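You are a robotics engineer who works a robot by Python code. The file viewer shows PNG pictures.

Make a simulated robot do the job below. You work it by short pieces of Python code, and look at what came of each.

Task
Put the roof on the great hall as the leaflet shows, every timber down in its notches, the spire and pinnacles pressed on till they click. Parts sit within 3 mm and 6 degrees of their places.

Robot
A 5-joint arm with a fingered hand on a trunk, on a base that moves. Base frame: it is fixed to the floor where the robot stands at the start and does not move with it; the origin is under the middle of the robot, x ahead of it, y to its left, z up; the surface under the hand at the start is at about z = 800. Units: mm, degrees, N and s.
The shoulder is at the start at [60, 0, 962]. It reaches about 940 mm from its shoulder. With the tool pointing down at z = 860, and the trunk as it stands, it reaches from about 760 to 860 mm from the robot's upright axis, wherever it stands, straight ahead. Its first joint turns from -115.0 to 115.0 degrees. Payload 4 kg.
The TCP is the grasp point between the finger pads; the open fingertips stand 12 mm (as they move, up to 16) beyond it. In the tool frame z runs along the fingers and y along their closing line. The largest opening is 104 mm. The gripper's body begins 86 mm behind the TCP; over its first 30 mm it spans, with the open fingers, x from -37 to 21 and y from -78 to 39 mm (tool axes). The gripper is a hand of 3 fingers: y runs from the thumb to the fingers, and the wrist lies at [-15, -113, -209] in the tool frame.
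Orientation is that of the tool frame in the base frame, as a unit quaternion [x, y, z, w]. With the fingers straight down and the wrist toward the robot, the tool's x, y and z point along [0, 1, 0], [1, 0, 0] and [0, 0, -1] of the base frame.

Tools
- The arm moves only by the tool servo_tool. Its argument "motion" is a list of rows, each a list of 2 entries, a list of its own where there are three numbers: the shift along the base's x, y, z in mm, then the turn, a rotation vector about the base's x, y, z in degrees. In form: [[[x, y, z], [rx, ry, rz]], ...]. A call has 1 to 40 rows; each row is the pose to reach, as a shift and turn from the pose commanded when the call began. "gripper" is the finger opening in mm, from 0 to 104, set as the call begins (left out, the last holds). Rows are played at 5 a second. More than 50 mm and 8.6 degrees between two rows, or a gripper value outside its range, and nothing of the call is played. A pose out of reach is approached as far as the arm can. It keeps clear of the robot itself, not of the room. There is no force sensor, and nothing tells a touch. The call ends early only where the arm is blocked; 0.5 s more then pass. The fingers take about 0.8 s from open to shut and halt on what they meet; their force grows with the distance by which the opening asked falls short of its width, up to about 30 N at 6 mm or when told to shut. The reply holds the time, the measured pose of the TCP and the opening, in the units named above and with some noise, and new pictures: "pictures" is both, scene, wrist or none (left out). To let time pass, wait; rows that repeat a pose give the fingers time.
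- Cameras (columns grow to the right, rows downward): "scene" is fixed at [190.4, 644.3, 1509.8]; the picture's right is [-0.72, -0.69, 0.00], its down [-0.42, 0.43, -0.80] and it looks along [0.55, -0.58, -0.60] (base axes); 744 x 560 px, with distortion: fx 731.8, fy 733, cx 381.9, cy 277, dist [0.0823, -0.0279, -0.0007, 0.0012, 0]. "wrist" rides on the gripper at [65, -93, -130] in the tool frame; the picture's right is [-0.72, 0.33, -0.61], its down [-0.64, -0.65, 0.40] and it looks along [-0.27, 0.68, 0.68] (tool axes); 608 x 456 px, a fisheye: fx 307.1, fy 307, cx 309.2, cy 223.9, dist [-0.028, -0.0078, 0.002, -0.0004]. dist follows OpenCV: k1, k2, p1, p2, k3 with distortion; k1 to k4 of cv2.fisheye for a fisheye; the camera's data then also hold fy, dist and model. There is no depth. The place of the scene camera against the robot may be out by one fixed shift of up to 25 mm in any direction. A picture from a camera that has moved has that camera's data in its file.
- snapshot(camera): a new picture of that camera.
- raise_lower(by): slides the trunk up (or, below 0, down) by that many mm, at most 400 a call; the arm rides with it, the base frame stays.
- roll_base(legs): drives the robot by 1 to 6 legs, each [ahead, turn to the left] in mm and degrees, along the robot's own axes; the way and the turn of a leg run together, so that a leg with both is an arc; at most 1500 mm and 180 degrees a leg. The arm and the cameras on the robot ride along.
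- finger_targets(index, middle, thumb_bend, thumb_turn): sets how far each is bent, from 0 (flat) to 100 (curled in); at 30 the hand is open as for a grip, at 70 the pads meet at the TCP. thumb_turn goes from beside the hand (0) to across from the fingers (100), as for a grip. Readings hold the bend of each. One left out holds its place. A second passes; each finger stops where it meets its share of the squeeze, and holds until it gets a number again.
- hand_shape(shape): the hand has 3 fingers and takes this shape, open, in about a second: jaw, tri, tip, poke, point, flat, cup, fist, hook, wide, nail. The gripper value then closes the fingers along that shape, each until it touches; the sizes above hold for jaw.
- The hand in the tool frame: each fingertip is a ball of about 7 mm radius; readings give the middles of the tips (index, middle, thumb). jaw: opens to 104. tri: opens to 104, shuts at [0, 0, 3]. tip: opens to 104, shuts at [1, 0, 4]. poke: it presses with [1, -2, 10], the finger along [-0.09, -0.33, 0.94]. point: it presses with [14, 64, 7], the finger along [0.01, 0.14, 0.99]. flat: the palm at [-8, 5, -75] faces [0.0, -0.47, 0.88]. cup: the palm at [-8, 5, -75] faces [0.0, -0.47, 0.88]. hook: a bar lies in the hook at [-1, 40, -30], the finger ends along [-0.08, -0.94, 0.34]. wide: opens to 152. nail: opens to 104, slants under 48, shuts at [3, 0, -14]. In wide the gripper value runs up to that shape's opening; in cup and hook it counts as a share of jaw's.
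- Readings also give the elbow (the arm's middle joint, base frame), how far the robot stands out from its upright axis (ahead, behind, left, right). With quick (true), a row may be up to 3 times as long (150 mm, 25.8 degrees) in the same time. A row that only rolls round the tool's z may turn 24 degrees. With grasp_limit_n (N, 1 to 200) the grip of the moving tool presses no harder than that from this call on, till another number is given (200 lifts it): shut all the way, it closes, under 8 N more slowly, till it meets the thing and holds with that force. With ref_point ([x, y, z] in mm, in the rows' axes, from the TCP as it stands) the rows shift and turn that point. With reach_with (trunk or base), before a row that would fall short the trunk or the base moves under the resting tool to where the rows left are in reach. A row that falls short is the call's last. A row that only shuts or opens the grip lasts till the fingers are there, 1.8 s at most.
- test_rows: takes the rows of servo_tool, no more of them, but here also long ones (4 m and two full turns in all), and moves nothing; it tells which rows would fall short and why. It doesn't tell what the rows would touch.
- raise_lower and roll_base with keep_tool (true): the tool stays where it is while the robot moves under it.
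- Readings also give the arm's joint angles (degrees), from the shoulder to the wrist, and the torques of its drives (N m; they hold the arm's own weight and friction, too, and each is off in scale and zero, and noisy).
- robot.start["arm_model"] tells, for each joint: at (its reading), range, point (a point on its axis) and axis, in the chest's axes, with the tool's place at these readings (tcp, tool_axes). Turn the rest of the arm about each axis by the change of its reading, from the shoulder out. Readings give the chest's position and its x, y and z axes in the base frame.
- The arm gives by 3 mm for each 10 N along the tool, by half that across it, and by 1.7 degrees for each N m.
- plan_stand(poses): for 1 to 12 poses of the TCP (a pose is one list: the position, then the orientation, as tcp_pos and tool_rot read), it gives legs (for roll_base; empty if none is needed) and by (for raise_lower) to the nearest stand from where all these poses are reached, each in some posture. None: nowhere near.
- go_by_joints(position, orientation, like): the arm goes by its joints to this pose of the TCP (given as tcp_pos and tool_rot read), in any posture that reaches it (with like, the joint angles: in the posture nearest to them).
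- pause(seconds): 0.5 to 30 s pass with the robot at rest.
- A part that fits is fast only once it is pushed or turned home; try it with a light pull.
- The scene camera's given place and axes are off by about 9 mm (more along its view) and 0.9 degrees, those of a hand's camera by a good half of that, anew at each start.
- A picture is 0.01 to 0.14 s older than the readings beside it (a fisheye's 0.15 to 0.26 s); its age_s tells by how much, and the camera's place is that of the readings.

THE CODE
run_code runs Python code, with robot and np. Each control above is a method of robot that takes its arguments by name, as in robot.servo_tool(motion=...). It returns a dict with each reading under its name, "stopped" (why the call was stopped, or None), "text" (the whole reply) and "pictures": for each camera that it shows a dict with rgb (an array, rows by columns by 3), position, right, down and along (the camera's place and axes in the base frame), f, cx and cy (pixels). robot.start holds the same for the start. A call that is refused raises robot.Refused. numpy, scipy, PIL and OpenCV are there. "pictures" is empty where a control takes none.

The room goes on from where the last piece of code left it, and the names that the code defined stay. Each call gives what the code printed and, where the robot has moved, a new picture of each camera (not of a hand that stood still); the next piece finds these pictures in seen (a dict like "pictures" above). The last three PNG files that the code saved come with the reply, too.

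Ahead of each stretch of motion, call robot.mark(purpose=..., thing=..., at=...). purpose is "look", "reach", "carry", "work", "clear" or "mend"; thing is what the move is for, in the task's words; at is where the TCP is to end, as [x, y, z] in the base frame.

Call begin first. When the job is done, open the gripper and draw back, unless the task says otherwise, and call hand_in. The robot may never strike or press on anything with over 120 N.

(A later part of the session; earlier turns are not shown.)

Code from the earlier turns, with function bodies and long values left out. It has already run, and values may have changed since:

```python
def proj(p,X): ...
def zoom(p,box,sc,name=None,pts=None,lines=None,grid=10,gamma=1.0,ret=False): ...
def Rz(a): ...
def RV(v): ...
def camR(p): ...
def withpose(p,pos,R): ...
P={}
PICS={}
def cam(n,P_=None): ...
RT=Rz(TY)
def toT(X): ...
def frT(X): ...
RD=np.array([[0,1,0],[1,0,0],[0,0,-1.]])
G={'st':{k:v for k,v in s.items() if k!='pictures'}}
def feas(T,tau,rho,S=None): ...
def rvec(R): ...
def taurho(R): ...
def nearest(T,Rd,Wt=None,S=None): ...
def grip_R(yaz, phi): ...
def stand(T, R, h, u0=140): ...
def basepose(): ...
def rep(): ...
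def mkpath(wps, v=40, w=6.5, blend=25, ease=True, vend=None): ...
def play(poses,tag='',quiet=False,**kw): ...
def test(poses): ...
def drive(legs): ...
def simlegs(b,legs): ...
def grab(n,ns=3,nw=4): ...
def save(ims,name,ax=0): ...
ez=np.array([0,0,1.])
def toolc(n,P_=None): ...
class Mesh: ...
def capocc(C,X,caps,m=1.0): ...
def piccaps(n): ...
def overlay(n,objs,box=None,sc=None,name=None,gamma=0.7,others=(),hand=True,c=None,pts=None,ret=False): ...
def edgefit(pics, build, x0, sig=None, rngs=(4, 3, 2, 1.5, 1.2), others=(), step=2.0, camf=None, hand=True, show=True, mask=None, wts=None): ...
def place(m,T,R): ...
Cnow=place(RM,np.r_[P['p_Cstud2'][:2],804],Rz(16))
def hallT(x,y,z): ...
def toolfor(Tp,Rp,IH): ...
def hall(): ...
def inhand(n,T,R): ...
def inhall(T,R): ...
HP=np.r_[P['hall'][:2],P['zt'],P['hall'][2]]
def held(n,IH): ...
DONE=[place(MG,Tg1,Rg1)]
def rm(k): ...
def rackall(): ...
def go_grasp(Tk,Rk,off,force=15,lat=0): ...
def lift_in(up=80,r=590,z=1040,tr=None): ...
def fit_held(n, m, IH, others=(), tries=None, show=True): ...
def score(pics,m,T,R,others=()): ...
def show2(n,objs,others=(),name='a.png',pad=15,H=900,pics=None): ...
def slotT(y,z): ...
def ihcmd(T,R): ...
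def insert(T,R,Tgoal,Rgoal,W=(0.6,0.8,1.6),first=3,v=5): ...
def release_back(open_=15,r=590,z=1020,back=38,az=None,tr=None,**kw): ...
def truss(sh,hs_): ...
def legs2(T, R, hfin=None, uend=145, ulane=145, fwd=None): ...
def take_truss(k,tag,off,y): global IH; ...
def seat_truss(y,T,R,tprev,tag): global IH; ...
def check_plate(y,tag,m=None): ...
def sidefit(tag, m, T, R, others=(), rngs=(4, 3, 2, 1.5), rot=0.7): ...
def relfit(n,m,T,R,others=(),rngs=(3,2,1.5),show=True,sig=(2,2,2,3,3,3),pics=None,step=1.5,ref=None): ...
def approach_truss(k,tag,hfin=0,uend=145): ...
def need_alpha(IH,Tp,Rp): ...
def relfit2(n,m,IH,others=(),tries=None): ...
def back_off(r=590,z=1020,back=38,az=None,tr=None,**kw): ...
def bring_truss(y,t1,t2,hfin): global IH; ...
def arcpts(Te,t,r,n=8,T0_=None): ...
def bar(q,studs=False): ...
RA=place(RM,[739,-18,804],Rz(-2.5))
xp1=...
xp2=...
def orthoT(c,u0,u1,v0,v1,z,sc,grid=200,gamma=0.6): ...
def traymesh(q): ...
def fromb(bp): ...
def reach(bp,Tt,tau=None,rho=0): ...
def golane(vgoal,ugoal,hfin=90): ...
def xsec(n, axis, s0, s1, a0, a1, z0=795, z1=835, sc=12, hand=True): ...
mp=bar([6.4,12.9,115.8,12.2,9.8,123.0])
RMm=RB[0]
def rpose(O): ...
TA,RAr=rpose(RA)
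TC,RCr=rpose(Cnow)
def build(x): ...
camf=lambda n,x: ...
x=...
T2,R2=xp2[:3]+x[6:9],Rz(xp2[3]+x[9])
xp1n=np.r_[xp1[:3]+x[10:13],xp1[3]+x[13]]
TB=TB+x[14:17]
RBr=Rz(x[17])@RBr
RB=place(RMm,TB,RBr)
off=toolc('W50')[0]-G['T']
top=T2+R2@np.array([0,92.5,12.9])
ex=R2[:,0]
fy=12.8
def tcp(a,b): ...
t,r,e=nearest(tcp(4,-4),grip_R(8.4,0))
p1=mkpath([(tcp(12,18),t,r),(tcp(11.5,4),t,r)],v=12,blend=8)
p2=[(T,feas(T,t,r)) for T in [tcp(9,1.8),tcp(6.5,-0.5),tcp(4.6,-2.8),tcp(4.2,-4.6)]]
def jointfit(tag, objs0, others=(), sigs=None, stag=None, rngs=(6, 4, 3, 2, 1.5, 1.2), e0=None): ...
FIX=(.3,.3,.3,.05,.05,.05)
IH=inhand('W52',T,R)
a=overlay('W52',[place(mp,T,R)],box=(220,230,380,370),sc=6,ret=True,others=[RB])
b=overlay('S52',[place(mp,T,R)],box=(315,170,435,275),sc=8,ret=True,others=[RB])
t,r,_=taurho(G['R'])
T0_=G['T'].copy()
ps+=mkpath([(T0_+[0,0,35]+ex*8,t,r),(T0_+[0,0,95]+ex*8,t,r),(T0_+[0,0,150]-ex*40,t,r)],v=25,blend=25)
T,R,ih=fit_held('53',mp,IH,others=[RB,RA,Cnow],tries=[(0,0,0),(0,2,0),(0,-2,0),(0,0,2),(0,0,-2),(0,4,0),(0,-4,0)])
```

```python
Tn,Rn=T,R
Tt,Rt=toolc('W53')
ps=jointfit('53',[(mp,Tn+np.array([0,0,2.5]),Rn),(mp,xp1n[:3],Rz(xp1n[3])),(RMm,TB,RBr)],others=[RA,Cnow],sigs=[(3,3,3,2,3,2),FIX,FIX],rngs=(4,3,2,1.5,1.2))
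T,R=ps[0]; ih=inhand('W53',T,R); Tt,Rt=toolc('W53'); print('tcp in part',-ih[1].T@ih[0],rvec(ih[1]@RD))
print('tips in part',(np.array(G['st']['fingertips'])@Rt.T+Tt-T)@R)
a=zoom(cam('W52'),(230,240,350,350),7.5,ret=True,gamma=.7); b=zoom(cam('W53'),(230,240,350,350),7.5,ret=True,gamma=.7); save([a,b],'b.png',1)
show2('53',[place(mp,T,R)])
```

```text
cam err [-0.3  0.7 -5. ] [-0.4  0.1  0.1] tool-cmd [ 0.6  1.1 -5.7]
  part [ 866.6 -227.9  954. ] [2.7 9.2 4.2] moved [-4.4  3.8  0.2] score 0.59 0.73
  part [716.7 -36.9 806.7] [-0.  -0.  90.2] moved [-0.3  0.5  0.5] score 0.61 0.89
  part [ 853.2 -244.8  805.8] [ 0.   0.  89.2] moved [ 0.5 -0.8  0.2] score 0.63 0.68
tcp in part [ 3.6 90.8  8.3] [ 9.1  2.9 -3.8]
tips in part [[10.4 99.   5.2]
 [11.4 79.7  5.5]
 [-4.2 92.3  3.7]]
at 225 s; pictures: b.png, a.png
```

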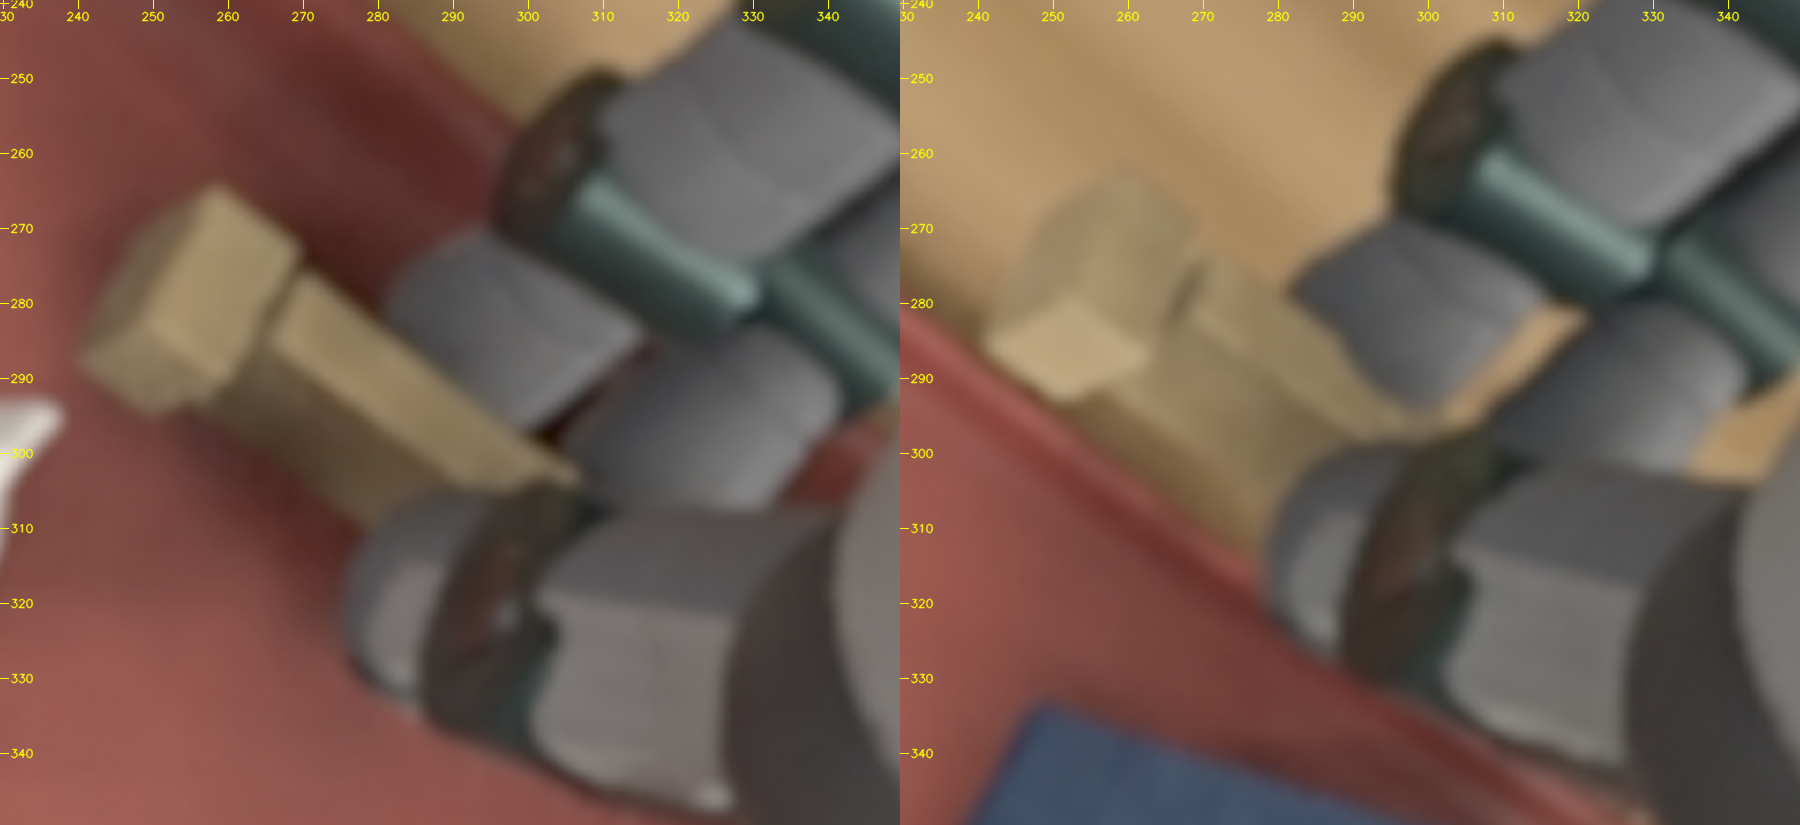

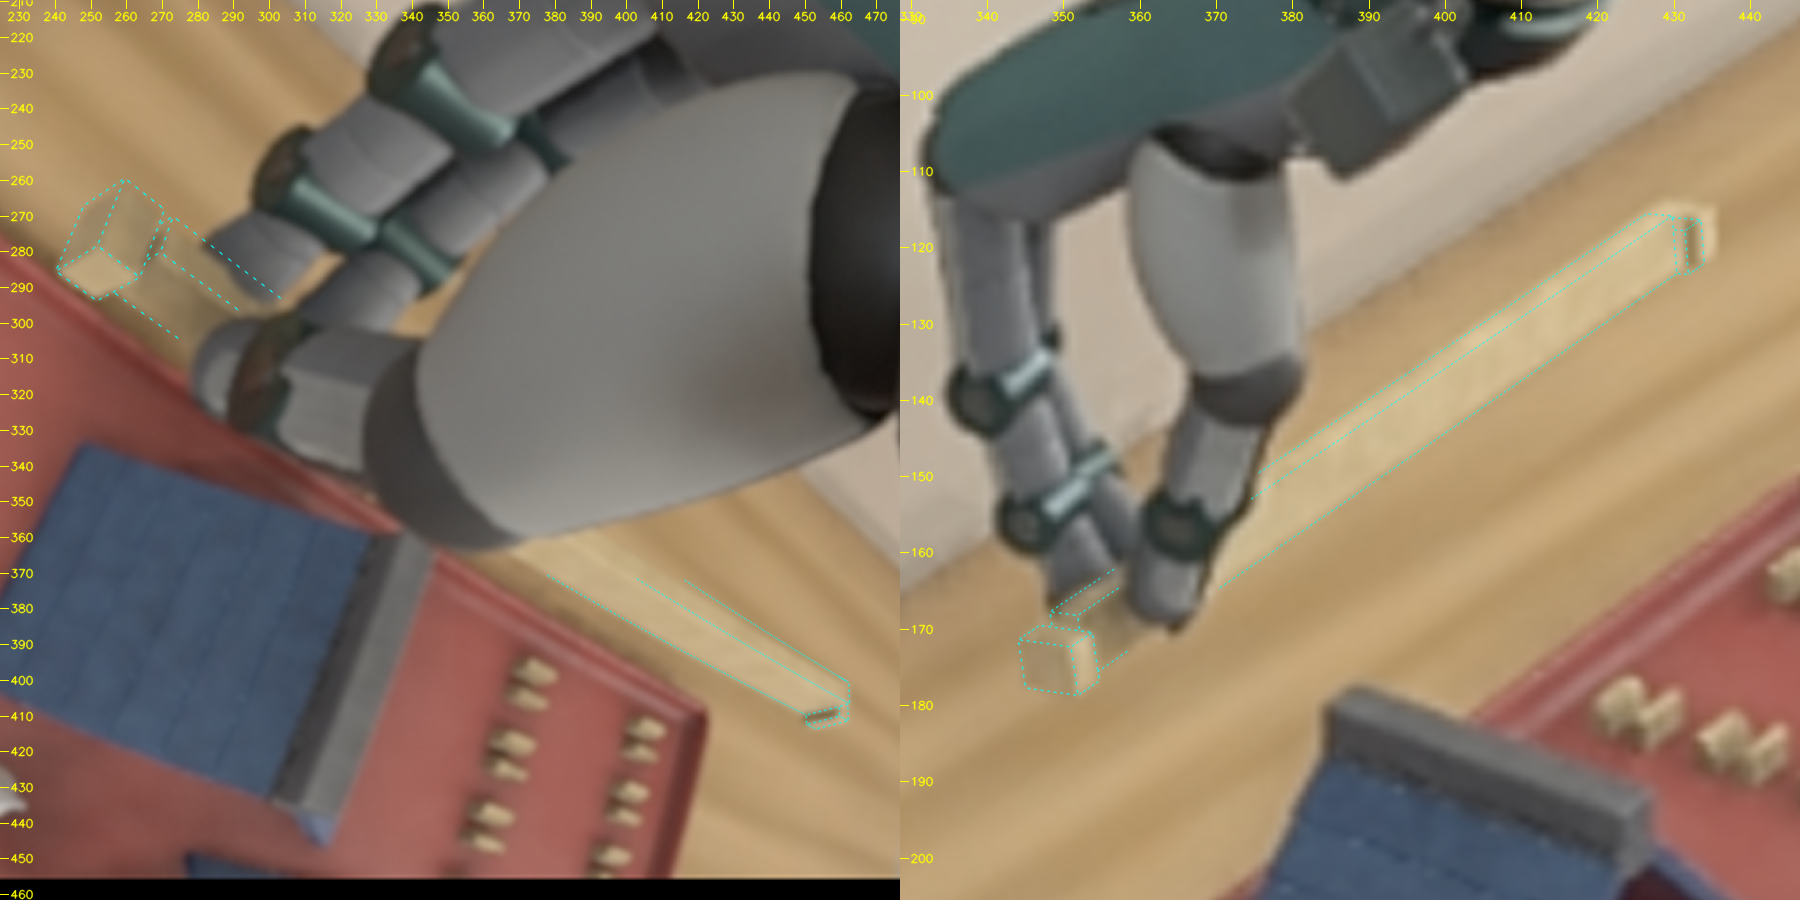

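```python
a=zoom(cam('S49'),(370,225,490,330),8,ret=True,gamma=.65); b=zoom(cam('S49'),(430,170,550,275),8,ret=True,gamma=.65); save([a,b],'a.png',1)
zoom(cam('W53'),(40,320,360,456),5,'b.png',gamma=.6)
# nearest wrist views of each roof
for nm,Tq in (('A',TA),('B',TB),('C',TC)):
    out=[]
    for n in PICS:
        if n[0]!='W': continue
        c=cam(n); X=Tq+[0,0,50]; d=X-c['position']
        if d@c['along']<0: continue
        uv=proj(c,X[None])[0]
        if 30<uv[0]<580 and 30<uv[1]<426 and not capocc(c['position'],X[None],piccaps(n))[0]: out.append((round(np.linalg.norm(d)),n))
    print(nm,sorted(out)[:10])
```

```text
A [(277, 'W11'), (283, 'W13'), (287, 'W25'), (299, 'W31'), (308, 'W20'), (309, 'W43'), (446, 'W48'), (471, 'W0')]
B [(125, 'W12'), (140, 'W24'), (229, 'W6'), (290, 'W2'), (298, 'W53'), (336, 'W23'), (340, 'W19'), (351, 'W11'), (359, 'W13'), (361, 'W25')]
C [(82, 'W4'), (82, 'W5'), (105, 'W30'), (114, 'W3'), (127, 'W42'), (173, 'W6'), (250, 'W2'), (260, 'W23'), (293, 'W29'), (303, 'W11')]
at 225 s; pictures: a.png, b.png
```

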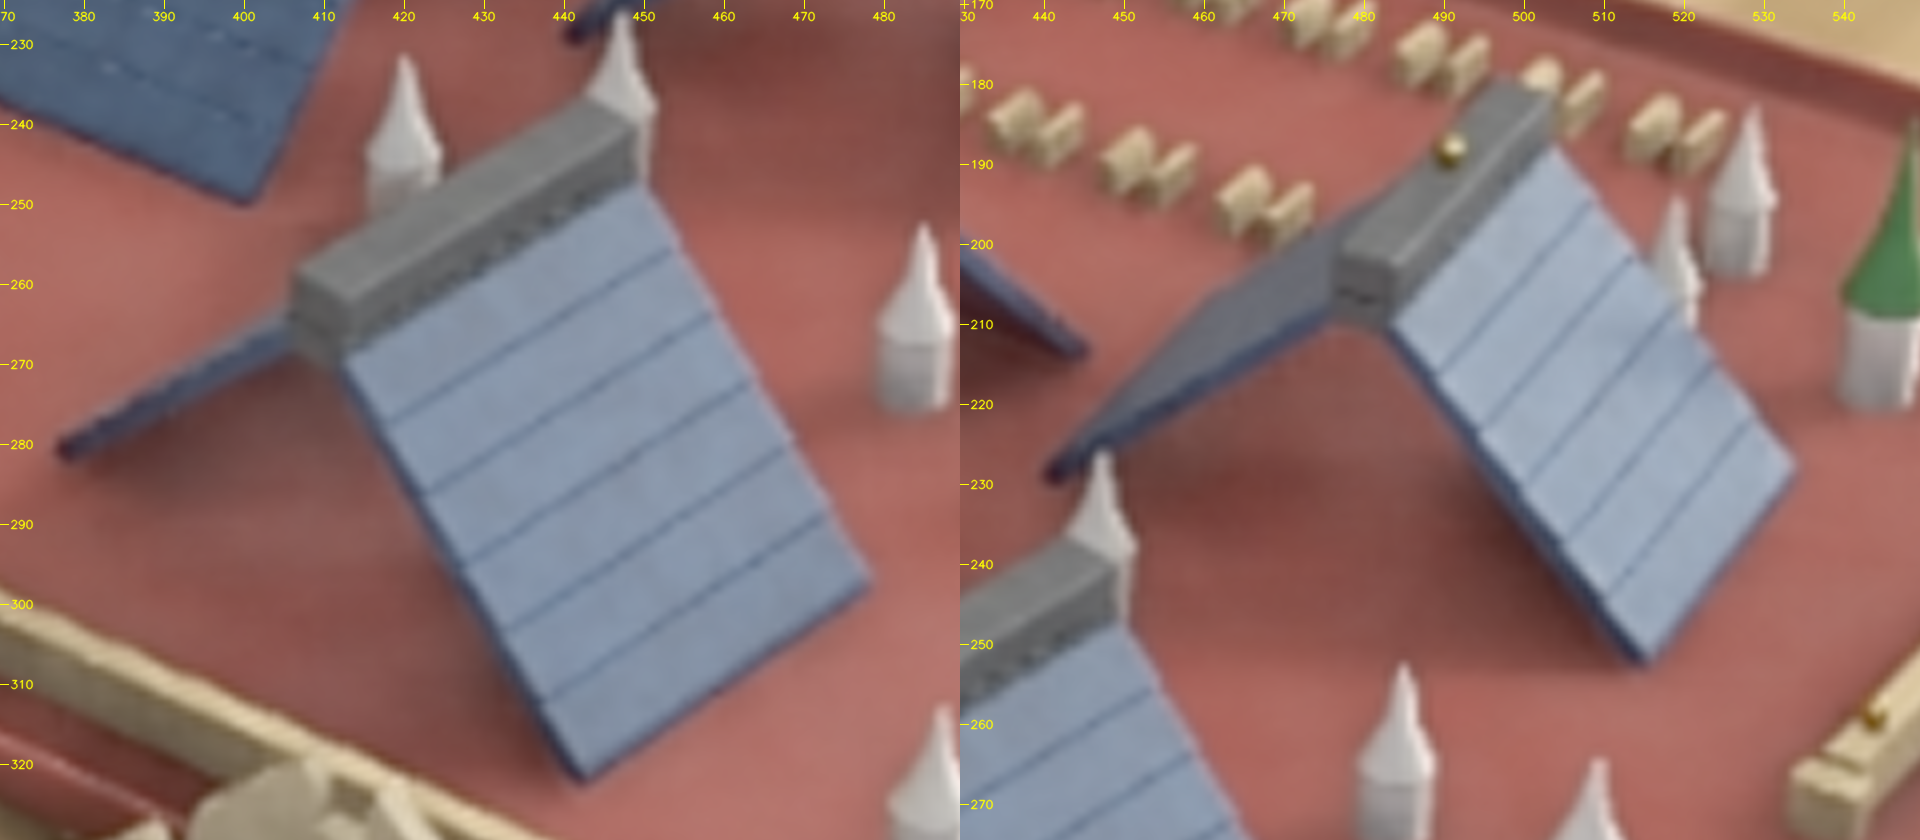

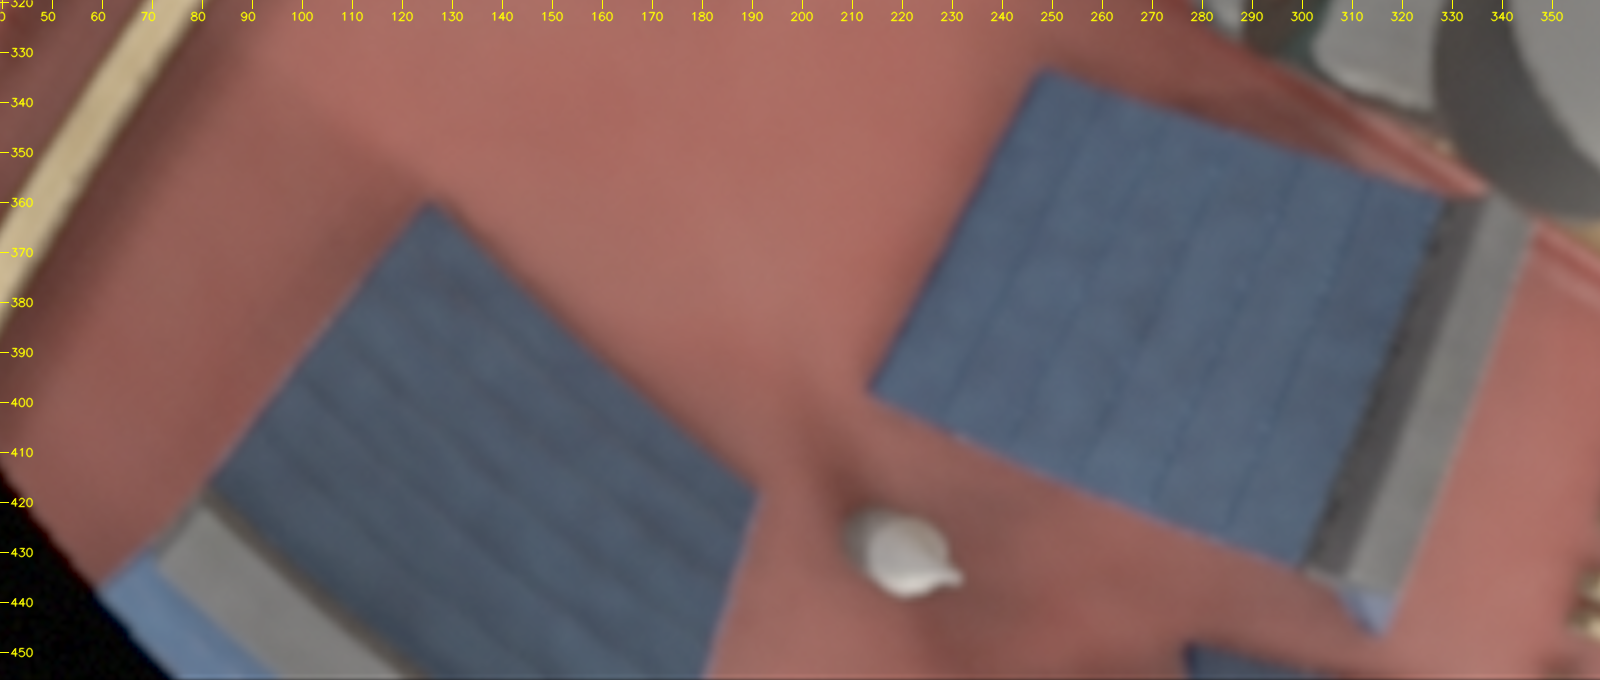

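```python
def roof2(q):
    cw,hl,ct,cb,zs,ew,th=q
    eh=th*0.7
    for i in range(3): a=np.arctan2(zs-eh,ew-cw); eh=th*np.cos(a)
    m=Mesh().box(-cw,cw,-hl,hl,cb,ct)
    for sg in(1,-1): m.prism([(sg*cw,zs),(sg*ew,eh),(sg*(ew-th*np.sin(a)),0),(sg*cw,zs-th/np.cos(a))],-hl,hl)
    return m.done()
q0=np.array([6.5,39.2,74.5,58.5,63.5,66.5,3.6]); pics=['S49','W50','W52','W53','W12','W24','W42','W30','W43']
wp=[p for p in pics if p[0]=='W']
for w in wp:
    if w not in('W50','W52'): P['e_t'+w][:]=0; P['e_r'+w][:]=0
bases={w:cam(w) for w in wp}
R0=[(np.r_[TA[:2],807],-2.5),(np.r_[TB[:2],807.3],97.2),(np.r_[TC[:2],807.3],16.)]
from functools import lru_cache
@lru_cache(64)
def roofc(q): return roof2(q)
def build(x):
    m=roofc(tuple(q0+x[:7])); return [place(m,T+x[7+4*i:10+4*i],Rz(y+x[10+4*i])) for i,(T,y) in enumerate(R0)]
def camf(n,x):
    if n[0]=='S': return cam(n)
    i=19+6*wp.index(n); b=bases[n]; return withpose(b,b['position']+x[i:i+3],RV(x[i+3:i+6])@camR(b))
xr=edgefit(pics,build,np.zeros(19+6*len(wp)),sig=[.5,1,2,2,2,2,.5]+[3,3,.7,2]*3+[1.5,1.5,1.5,.15,.15,.15]*len(wp),rngs=(5,4,3,2,1.5,1.2),camf=camf,step=2,show=False)
print('shape',q0+xr[:7]); print(xr[7:19].reshape(3,4)); print(dict(zip(wp,xr[19:].reshape(-1,6).round(1).tolist())))
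objs=build(xr)
overlay('S49',objs,box=(355,170,545,330),sc=7,name='a.png')
ims=[overlay(n,objs,box=(0,0,608,456),sc=1.6,ret=True,c=camf(n,xr)) for n in('W12','W42','W30','W53')]
save([np.concatenate(ims[:2],1),np.concatenate(ims[2:],1)],'b.png',0)
```

```text
shape [ 6.4 39.7 76.4 59.1 63.5 68.6  3.6]
[[-4.4  1.9 -0.4  0.6]
 [ 1.3 -1.6 -1.1  0.3]
 [ 0.6 -1.2 -1.7 -2.3]]
{'W50': [-1.7, 1.2, 2.4, -0.1, 0.1, -0.1], 'W52': [-1.4, 0.9, 2.2, -0.0, 0.1, 0.0], 'W53': [-1.6, 0.0, -1.6, -0.0, -0.0, 0.1], 'W12': [-1.0, -0.1, 0.7, 0.1, 0.2, -0.1], 'W24': [-0.2, 0.6, -0.6, -0.0, -0.0, 0.2], 'W42': [0.9, 0.8, 1.4, 0.2, 0.4, -0.1], 'W30': [0.7, 0.5, 0.7, 0.1, 0.1, 0.3], 'W43': [0.1, 1.0, 2.6, -0.0, 0.2, -0.1]}
at 225 s; pictures: a.png, b.png
```

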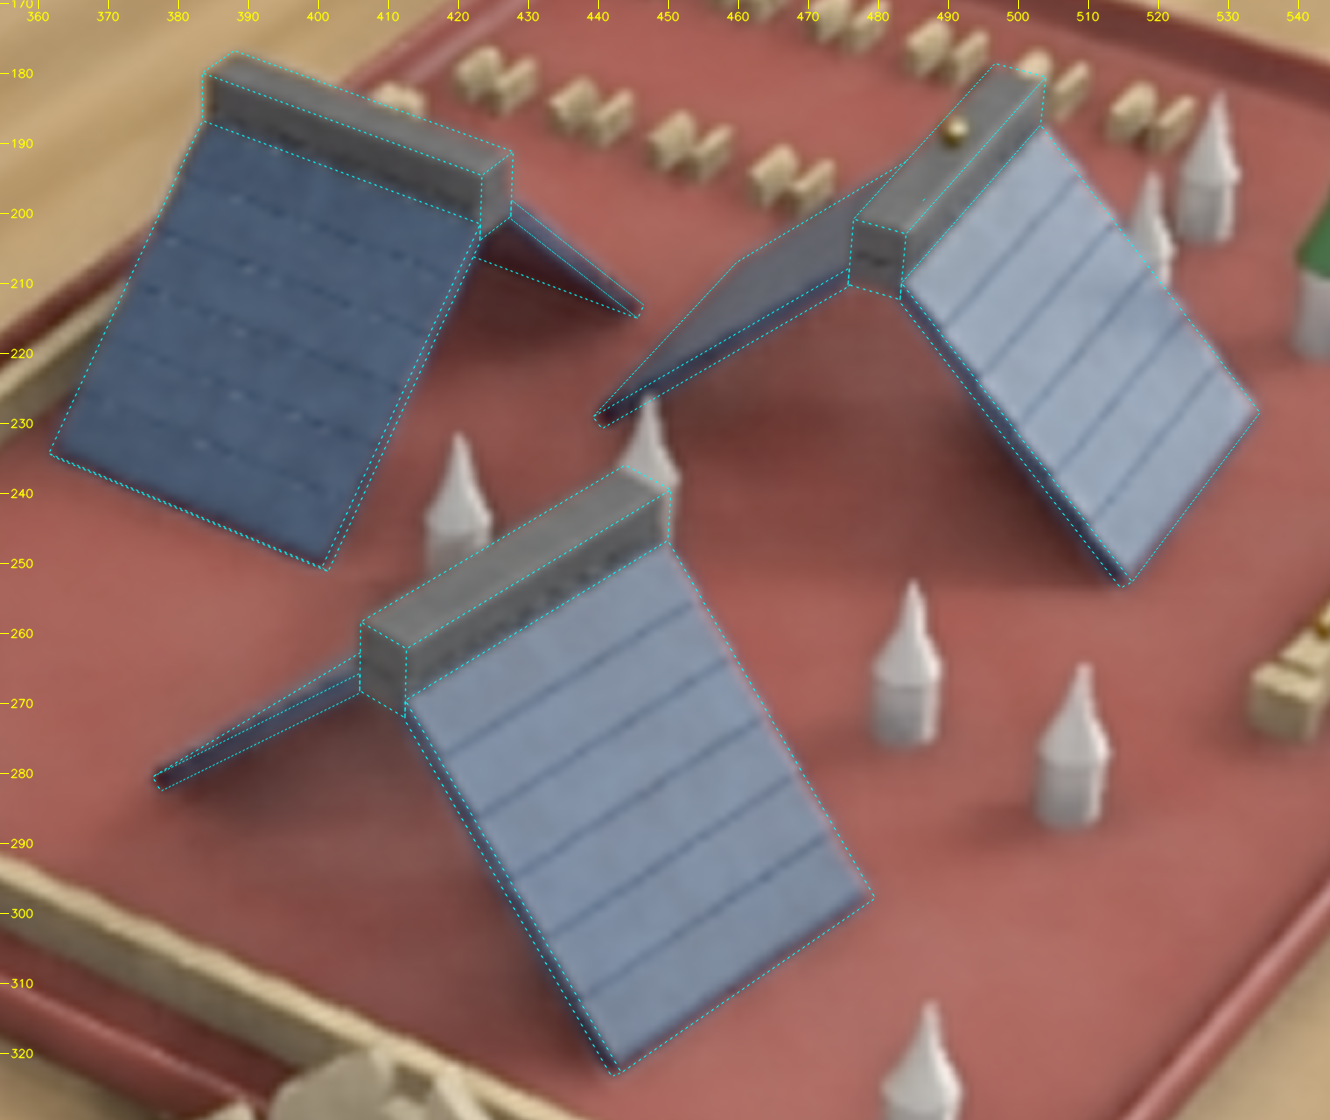

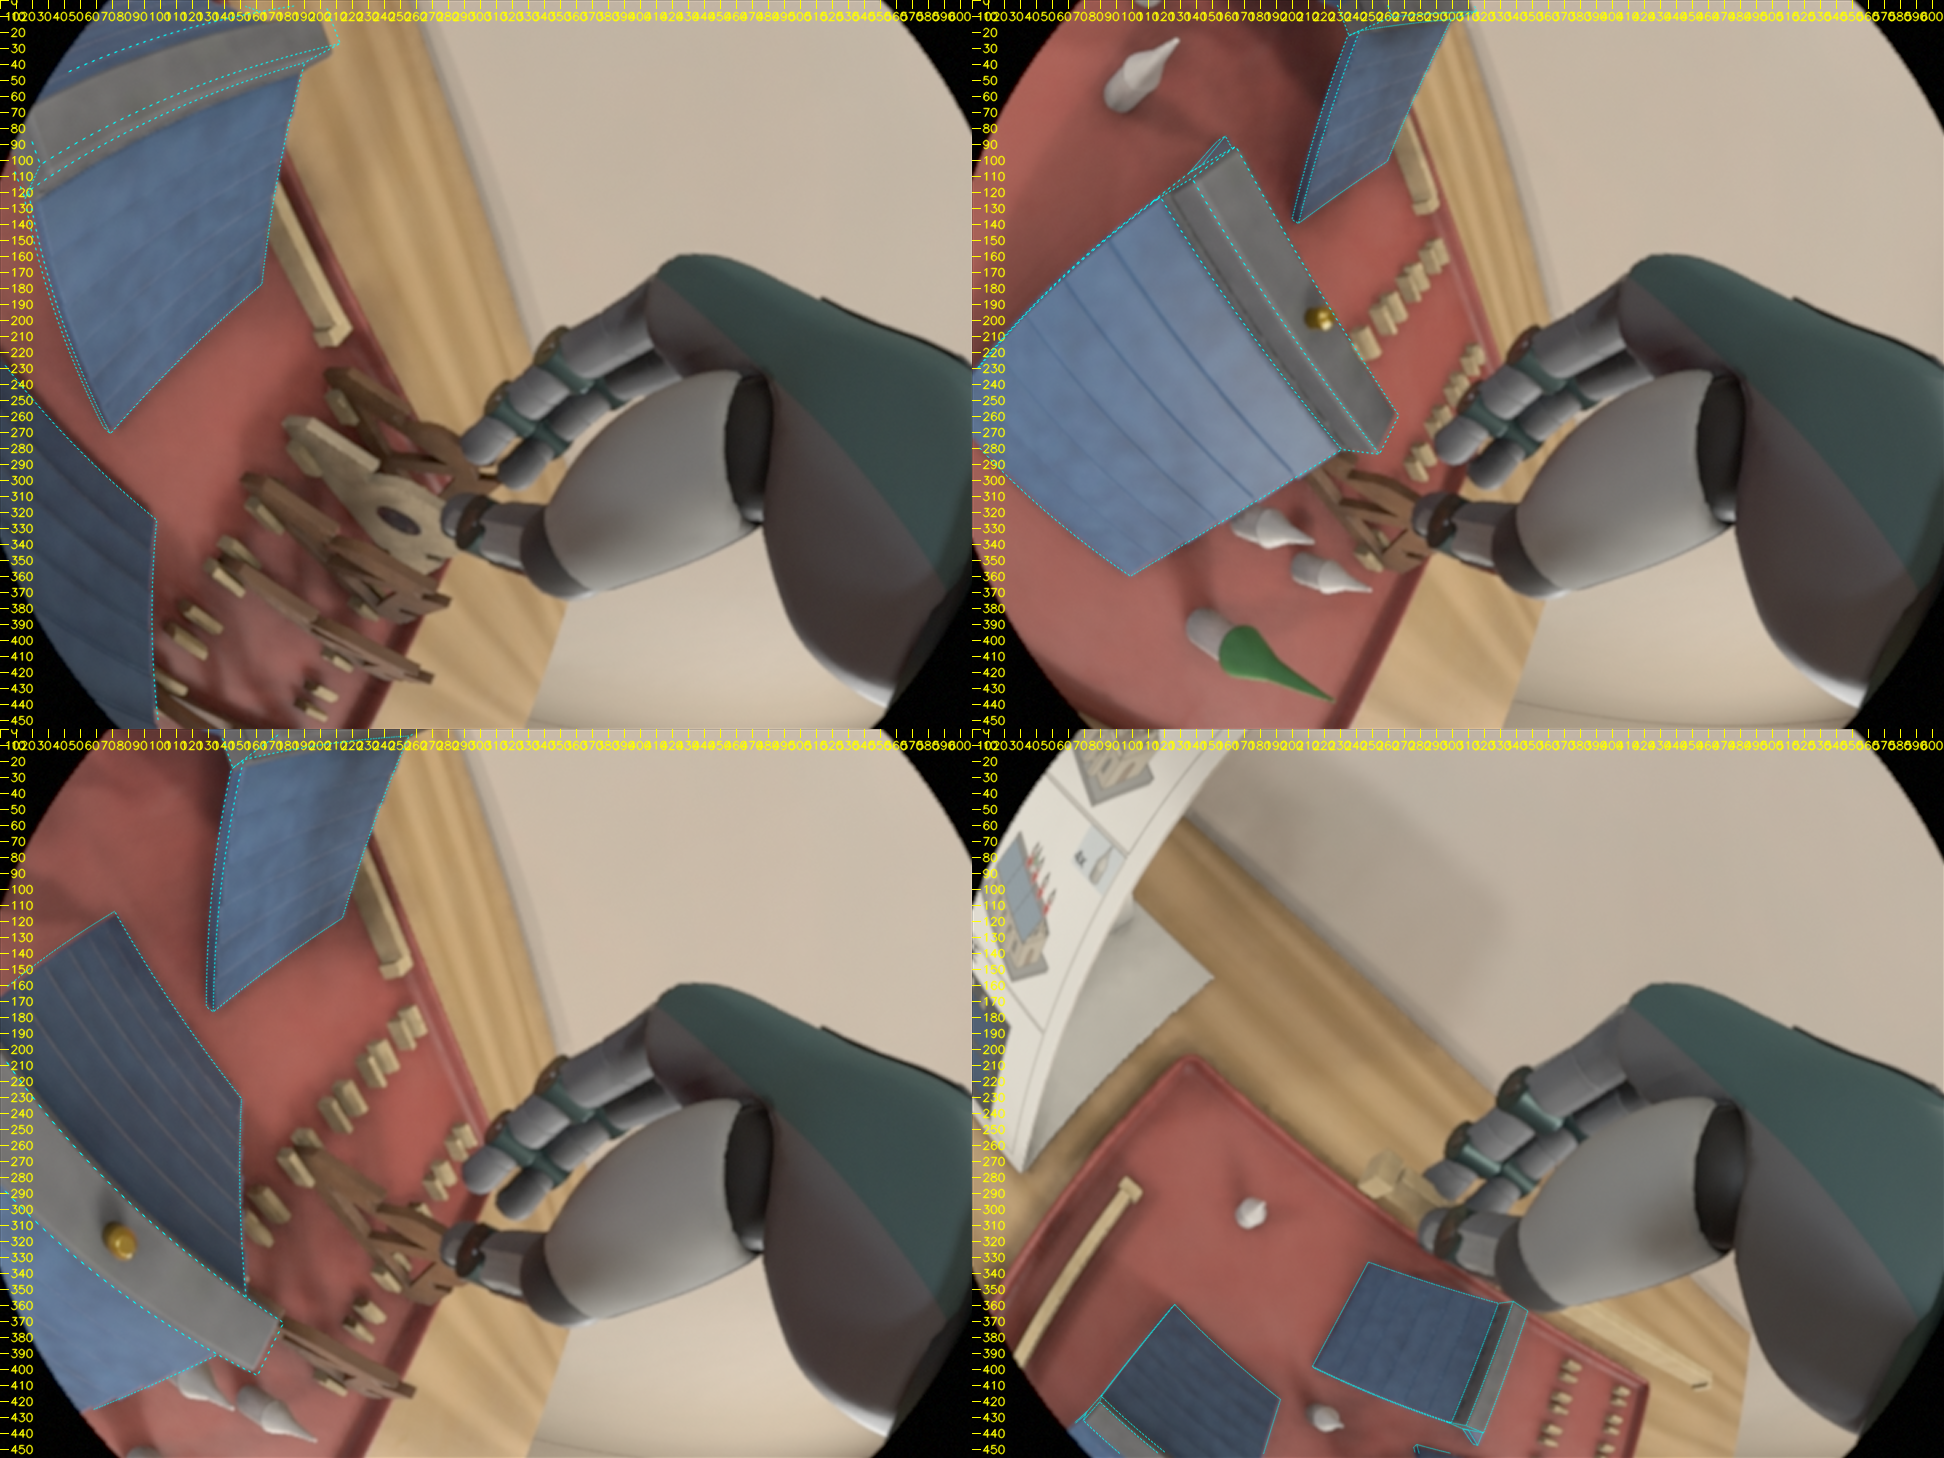

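```python
QR=q0+xr[:7]; MRF=roof2(QR)
ROOF={k:(T+xr[7+4*i:10+4*i],Rz(y+xr[10+4*i])) for i,(k,(T,y)) in enumerate(zip('ABC',R0))}
RA,RB,Cnow=[place(MRF,*ROOF[k]) for k in 'ABC']
for k in 'ABC': print(k,toT(ROOF[k][0]),rvec(RT.T@ROOF[k][1]))
res=[]
for d in [(0,0,0),(0,0,3),(-3,0,3)]:
    ps=jointfit('53',[(mp,Tn+np.array(d),Rn),(mp,xp1n[:3],Rz(xp1n[3])),(MRF,*ROOF['B']),(MRF,*ROOF['A'])],others=[Cnow],sigs=[(3,3,3,2,3,2),FIX,FIX,FIX],rngs=(4,3,2,1.5,1.2))
    T,R=ps[0]; ih=inhand('W53',T,R); print('tcp in part',-ih[1].T@ih[0],rvec(ih[1]@RD)); res.append(ih)
show2('53',[place(mp,T,R)])
```

```text
A [ 725.2 -118.1  806.6] [ 0.   0.  -9.9]
B [ 853.7 -245.9  806.2] [ 0.   0.  89.5]
C [ 733.3 -312.3  805.6] [0.  0.  5.7]
cam err [-1.3  0.5 -2.7] [-0.2 -0.1  0.1] tool-cmd [ 0.1  1.2 -3.2]
  part [ 867.5 -229.1  954.1] [2.5 2.4 3.6] moved [-3.5  2.6  2.8] score 0.73 0.78
  part [716.5 -36.4 807.2] [-0.  -0.  90.3] moved [-0.5  1.   0.9] score 0.62 0.88
  part [ 854.  -246.4  805.9] [-0.  -0.  89.5] moved [ 0.2 -0.5 -0.3] score 0.83 0.84
  part [ 725.5 -118.7  806. ] [ 0.   0.  -9.9] moved [ 0.3 -0.6 -0.6] score 0.75 0.8
tcp in part [ 2.5 92.2 10.9] [ 2.6  2.5 -3.2]
cam err [-1.5  0.4 -2.8] [-0.2 -0.1  0.1] tool-cmd [-0.   1.1 -3.3]
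  part [ 867.3 -229.4  953.9] [2.3 7.7 3.7] moved [-3.7  2.3 -0.5] score 0.62 0.74
  part [716.5 -36.4 807.2] [-0.  -0.  90.3] moved [-0.5  1.   0.9] score 0.62 0.88
  part [ 853.9 -246.4  805.9] [-0.  -0.  89.5] moved [ 0.2 -0.5 -0.3] score 0.83 0.84
  part [ 725.5 -118.7  806. ] [ 0.   0.  -9.9] moved [ 0.3 -0.6 -0.6] score 0.75 0.81
tcp in part [ 1.5 92.4 11.4] [ 7.9  2.3 -3.3]
cam err [-1.4  0.6 -2.8] [-0.2 -0.1  0.1] tool-cmd [ 0.   1.2 -3.2]
  part [ 867.3 -229.1  954.3] [2.4 2.3 3.5] moved [-0.7  2.2 -0.1] score 0.72 0.79
  part [716.5 -36.4 807.2] [-0.  -0.  90.3] moved [-0.5  1.   0.9] score 0.62 0.88
  part [ 853.9 -246.4  805.9] [-0.  -0.  89.5] moved [ 0.2 -0.5 -0.3] score 0.83 0.84
  part [ 725.5 -118.7  806. ] [ 0.   0.  -9.9] moved [ 0.3 -0.5 -0.6] score 0.75 0.8
tcp in part [ 2.5 92.1 10.8] [ 2.4  2.4 -3.2]
at 225 s; pictures: a.png
```

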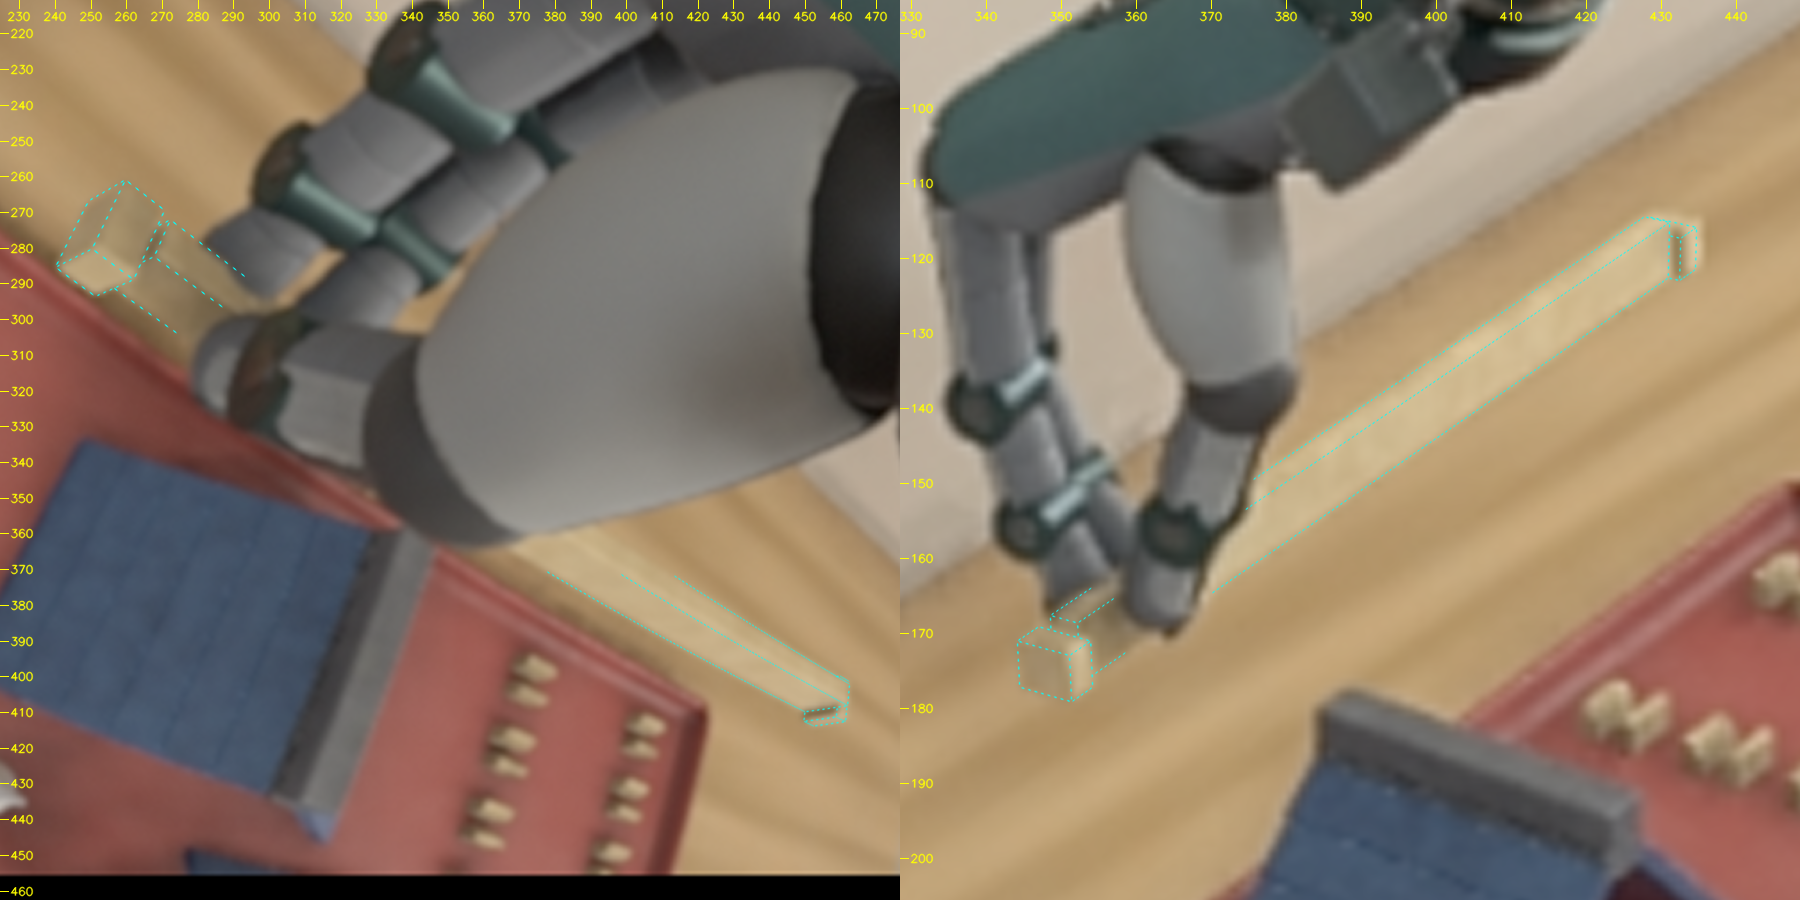

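```python
IH=res[2]; Rh=Rz(HP[3])
Tp=hallT(-30,0,18.2); Tt,Rt=toolfor(Tp,Rh,IH); b=basepose()
st_=stand(Tt,Rt,b[2],b[0]-2.5); print(st_,taurho(Rt))
d=(st_[0][1]-b[1]); L=[[d,0]]; e=simlegs(b,L); print(L,e)
# the arm's pose now that the drive will carry to the hover
sh=frT(np.r_[e[:2]-b[:2],0]); Tc=Tt-sh; Tc[2]=985; t,r,_=taurho(Rt)
ps=mkpath([(Tc,t,r)],v=40); print(rvec(ps[-1][1]@Rt.T)); test(ps)
robot.mark(purpose='carry',thing='purlin',at=(Tc+sh).tolist())
play(ps); drive(L); grab('54',ns=3,nw=4)
print(need_alpha(IH,Tp,Rh))
```

```text
(array([153.7, 259.7,  90.3]), np.float64(316.88313013660144), np.float64(-6.170376331829844)) (np.float64(39.521223858263156), np.float64(-3.7227569113237817), np.float64(1.8296236681701543))
[[np.float64(479.3445249317942), 0]] [153.7 259.7  90.3]
[-0.  0.  0.]
every row is in reach
fingertips at the last pose, as now bent (base frame): [[620.0, -101.0, 980.0], [624.0, -119.0, 980.0], [607.0, -109.0, 980.0]]
t=227.8 stop=None T=[ 614.4 -108.6  983.2] Tt=[ 593.3 -193.1  983.2] dT=[-0.5  1.  -1.8] dR=[ 0.2 -0.  -0.1] fk-dT=[-0.2 -0.2 -0.4] fk-dR=[ 0.   0.2 -0. ] gap=1.5 base=[ 156.3 -219.7   90.3]
  q=[96.4, -3.3, 0.0, 132.4, 0.0, 11.5, -3.4] tq=[1.0, -8.89, -0.31, -9.95, 0.0, -0.71, -0.05] tips=[[8.8, 5.7, 3.7], [-10.4, 7.9, 4.6], [1.2, -8.5, 3.2]]
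t=230.7 stop=None T=[545.5 364.4 983.1] Tt=[590.9 284.9 983.1] dT=[0. 0. 0.] dR=[-0.1  0.  -0. ] fk-dT=[ 0.2  1.2 -0.5] fk-dR=[ 0.1 -0.   0. ] gap=0.9 base=[153.8 260.2  90.2]
  q=[96.4, -3.3, 0.0, 132.3, 0.0, 11.5, -3.5] tq=[-0.22, -9.29, -0.32, -9.75, 0.02, -0.77, 0.04] tips=[[3.9, 7.0, 3.8], [-10.6, 7.0, 4.8], [-0.2, -7.4, 3.7]]
(np.float64(-6.1703763318298455), np.float64(-6.276831172110459), np.float64(316.70019004121576))
at 231 s; pictures: scene, wrist
```

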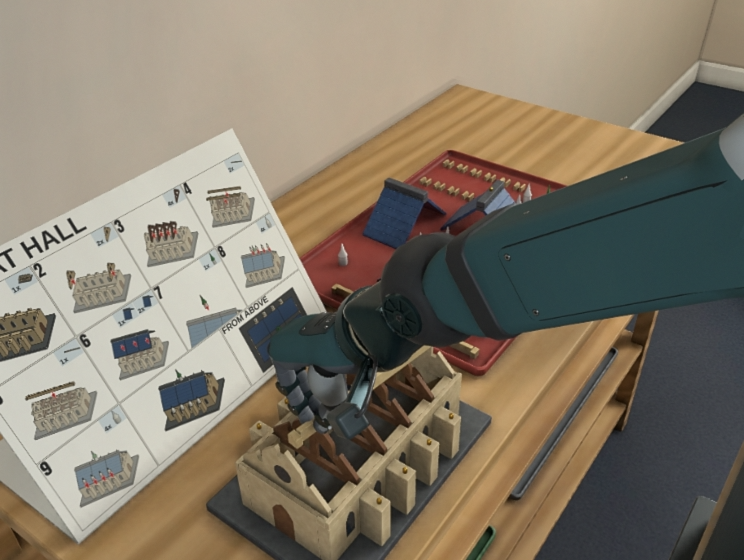

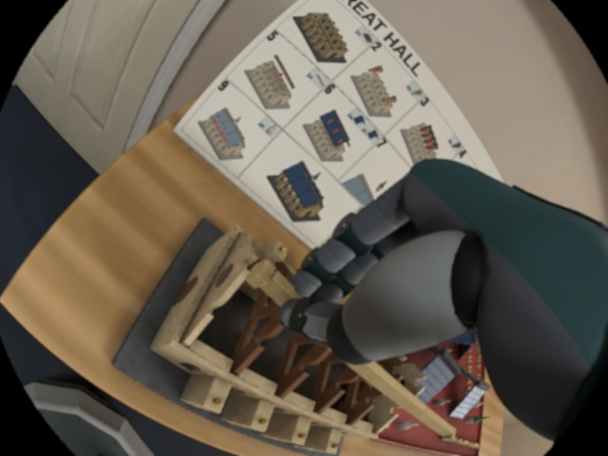

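```python
def hallcam(tag,others=(),ref=None,starts=((0,0),(2,0),(-2,0),(0,2),(0,-2))):
    w='W'+tag; P['e_t'+w][:]=0; P['e_r'+w][:]=0; base=cam(w); Rb=camR(base); best=None; ref=ref or [hall()]+DONE
    for d in starts:
        d0=Rb@np.r_[d,0]
        x=edgefit([w],lambda x:ref,np.zeros(6),sig=[2,2,2,.2,.2,.2],rngs=(5,3,2,1.5,1.2),others=others,camf=lambda nn,x:withpose(base,base['position']+d0+x[:3],RV(x[3:])@Rb),step=3,show=False)
        x[:3]+=d0; P['e_t'+w]=x[:3].copy(); P['e_r'+w]=x[3:].copy()
        sc=score([w],ref[0][0],HP[:3],Rz(HP[3]),list(others)+ref[1:])
        if best is None or sc>best[0]: best=(sc,x)
        if sc>.5: break
    x=best[1]; P['e_t'+w]=x[:3].copy(); P['e_r'+w]=x[3:].copy(); print('hall score',round(best[0],2),'cam err',RT.T@x[:3],x[3:],'tool-cmd',RT.T@(toolc(w)[0]-PICS[w]['cmd'][0]))
def heldfit(tag,m,IH,tries,pics=None,sig=(1,1,1,3,3,3),others=None,rngs=(5,3,2,1.5,1.2)):
    w='W'+tag; Tt,Rt=toolc(w); pics=pics or [w]; others=[hall()]+DONE if others is None else others; out=[]
    for dv in tries:
        def pose(x): D=RV(np.array(dv)+x[3:]); return Tt+Rt@(D@IH[0]+x[:3]),Rt@D@IH[1]
        x=edgefit(pics,lambda x:[place(m,*pose(x))],np.zeros(6),sig=sig,rngs=rngs,others=others,step=1.5,show=False)
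        T,R=pose(x); out.append((score(pics,m,T,R,others),T,R))
    out.sort(key=lambda o:-o[0])
    for sc,T,R in out[:3]: ih=inhand(w,T,R); print('score',round(sc,2),'in hall',*inhall(T,R),'tcp in part',-ih[1].T@ih[0],'rot',rvec(ih[1]@IH[1].T))
    _,T,R=out[0]; return T,R,inhand(w,T,R)
hallcam('54',others=[place(mp,*held('54',IH))])
T,R,ih=heldfit('54',mp,IH,[(0,0,z) for z in(-2,0,2,4,6)]+[(0,2,3),(0,-2,3)])
overlay('W54',[place(mp,T,R),hall()]+DONE,box=(140,210,480,456),sc=5,name='a.png')
overlay('S54',[place(mp,T,R)],box=(260,330,440,480),sc=7,name='b.png')
```

```text
hall score 0.75 cam err [ 0.4  0.7 -1.8] [-0.2  0.  -0.1] tool-cmd [-0.3  0.7 -0.3]
score 0.37 in hall [-36.8  -0.2  88.7] [-0.3 -2.9 -4.7] tcp in part [ 1.8 93.2 10.1] rot [-2.9 -0.4  4.6]
score 0.35 in hall [-30.    0.   86.8] [ 1.3  0.1 -0.4] tcp in part [ 1.5 92.8  9.8] rot [-0.   1.1  0.2]
score 0.34 in hall [-34.2  -0.2  89.8] [-0.5 -1.9 -3.1] tcp in part [ 1.6 92.9  9.6] rot [-2.  -0.6  2.9]
at 231 s; pictures: a.png, b.png
```

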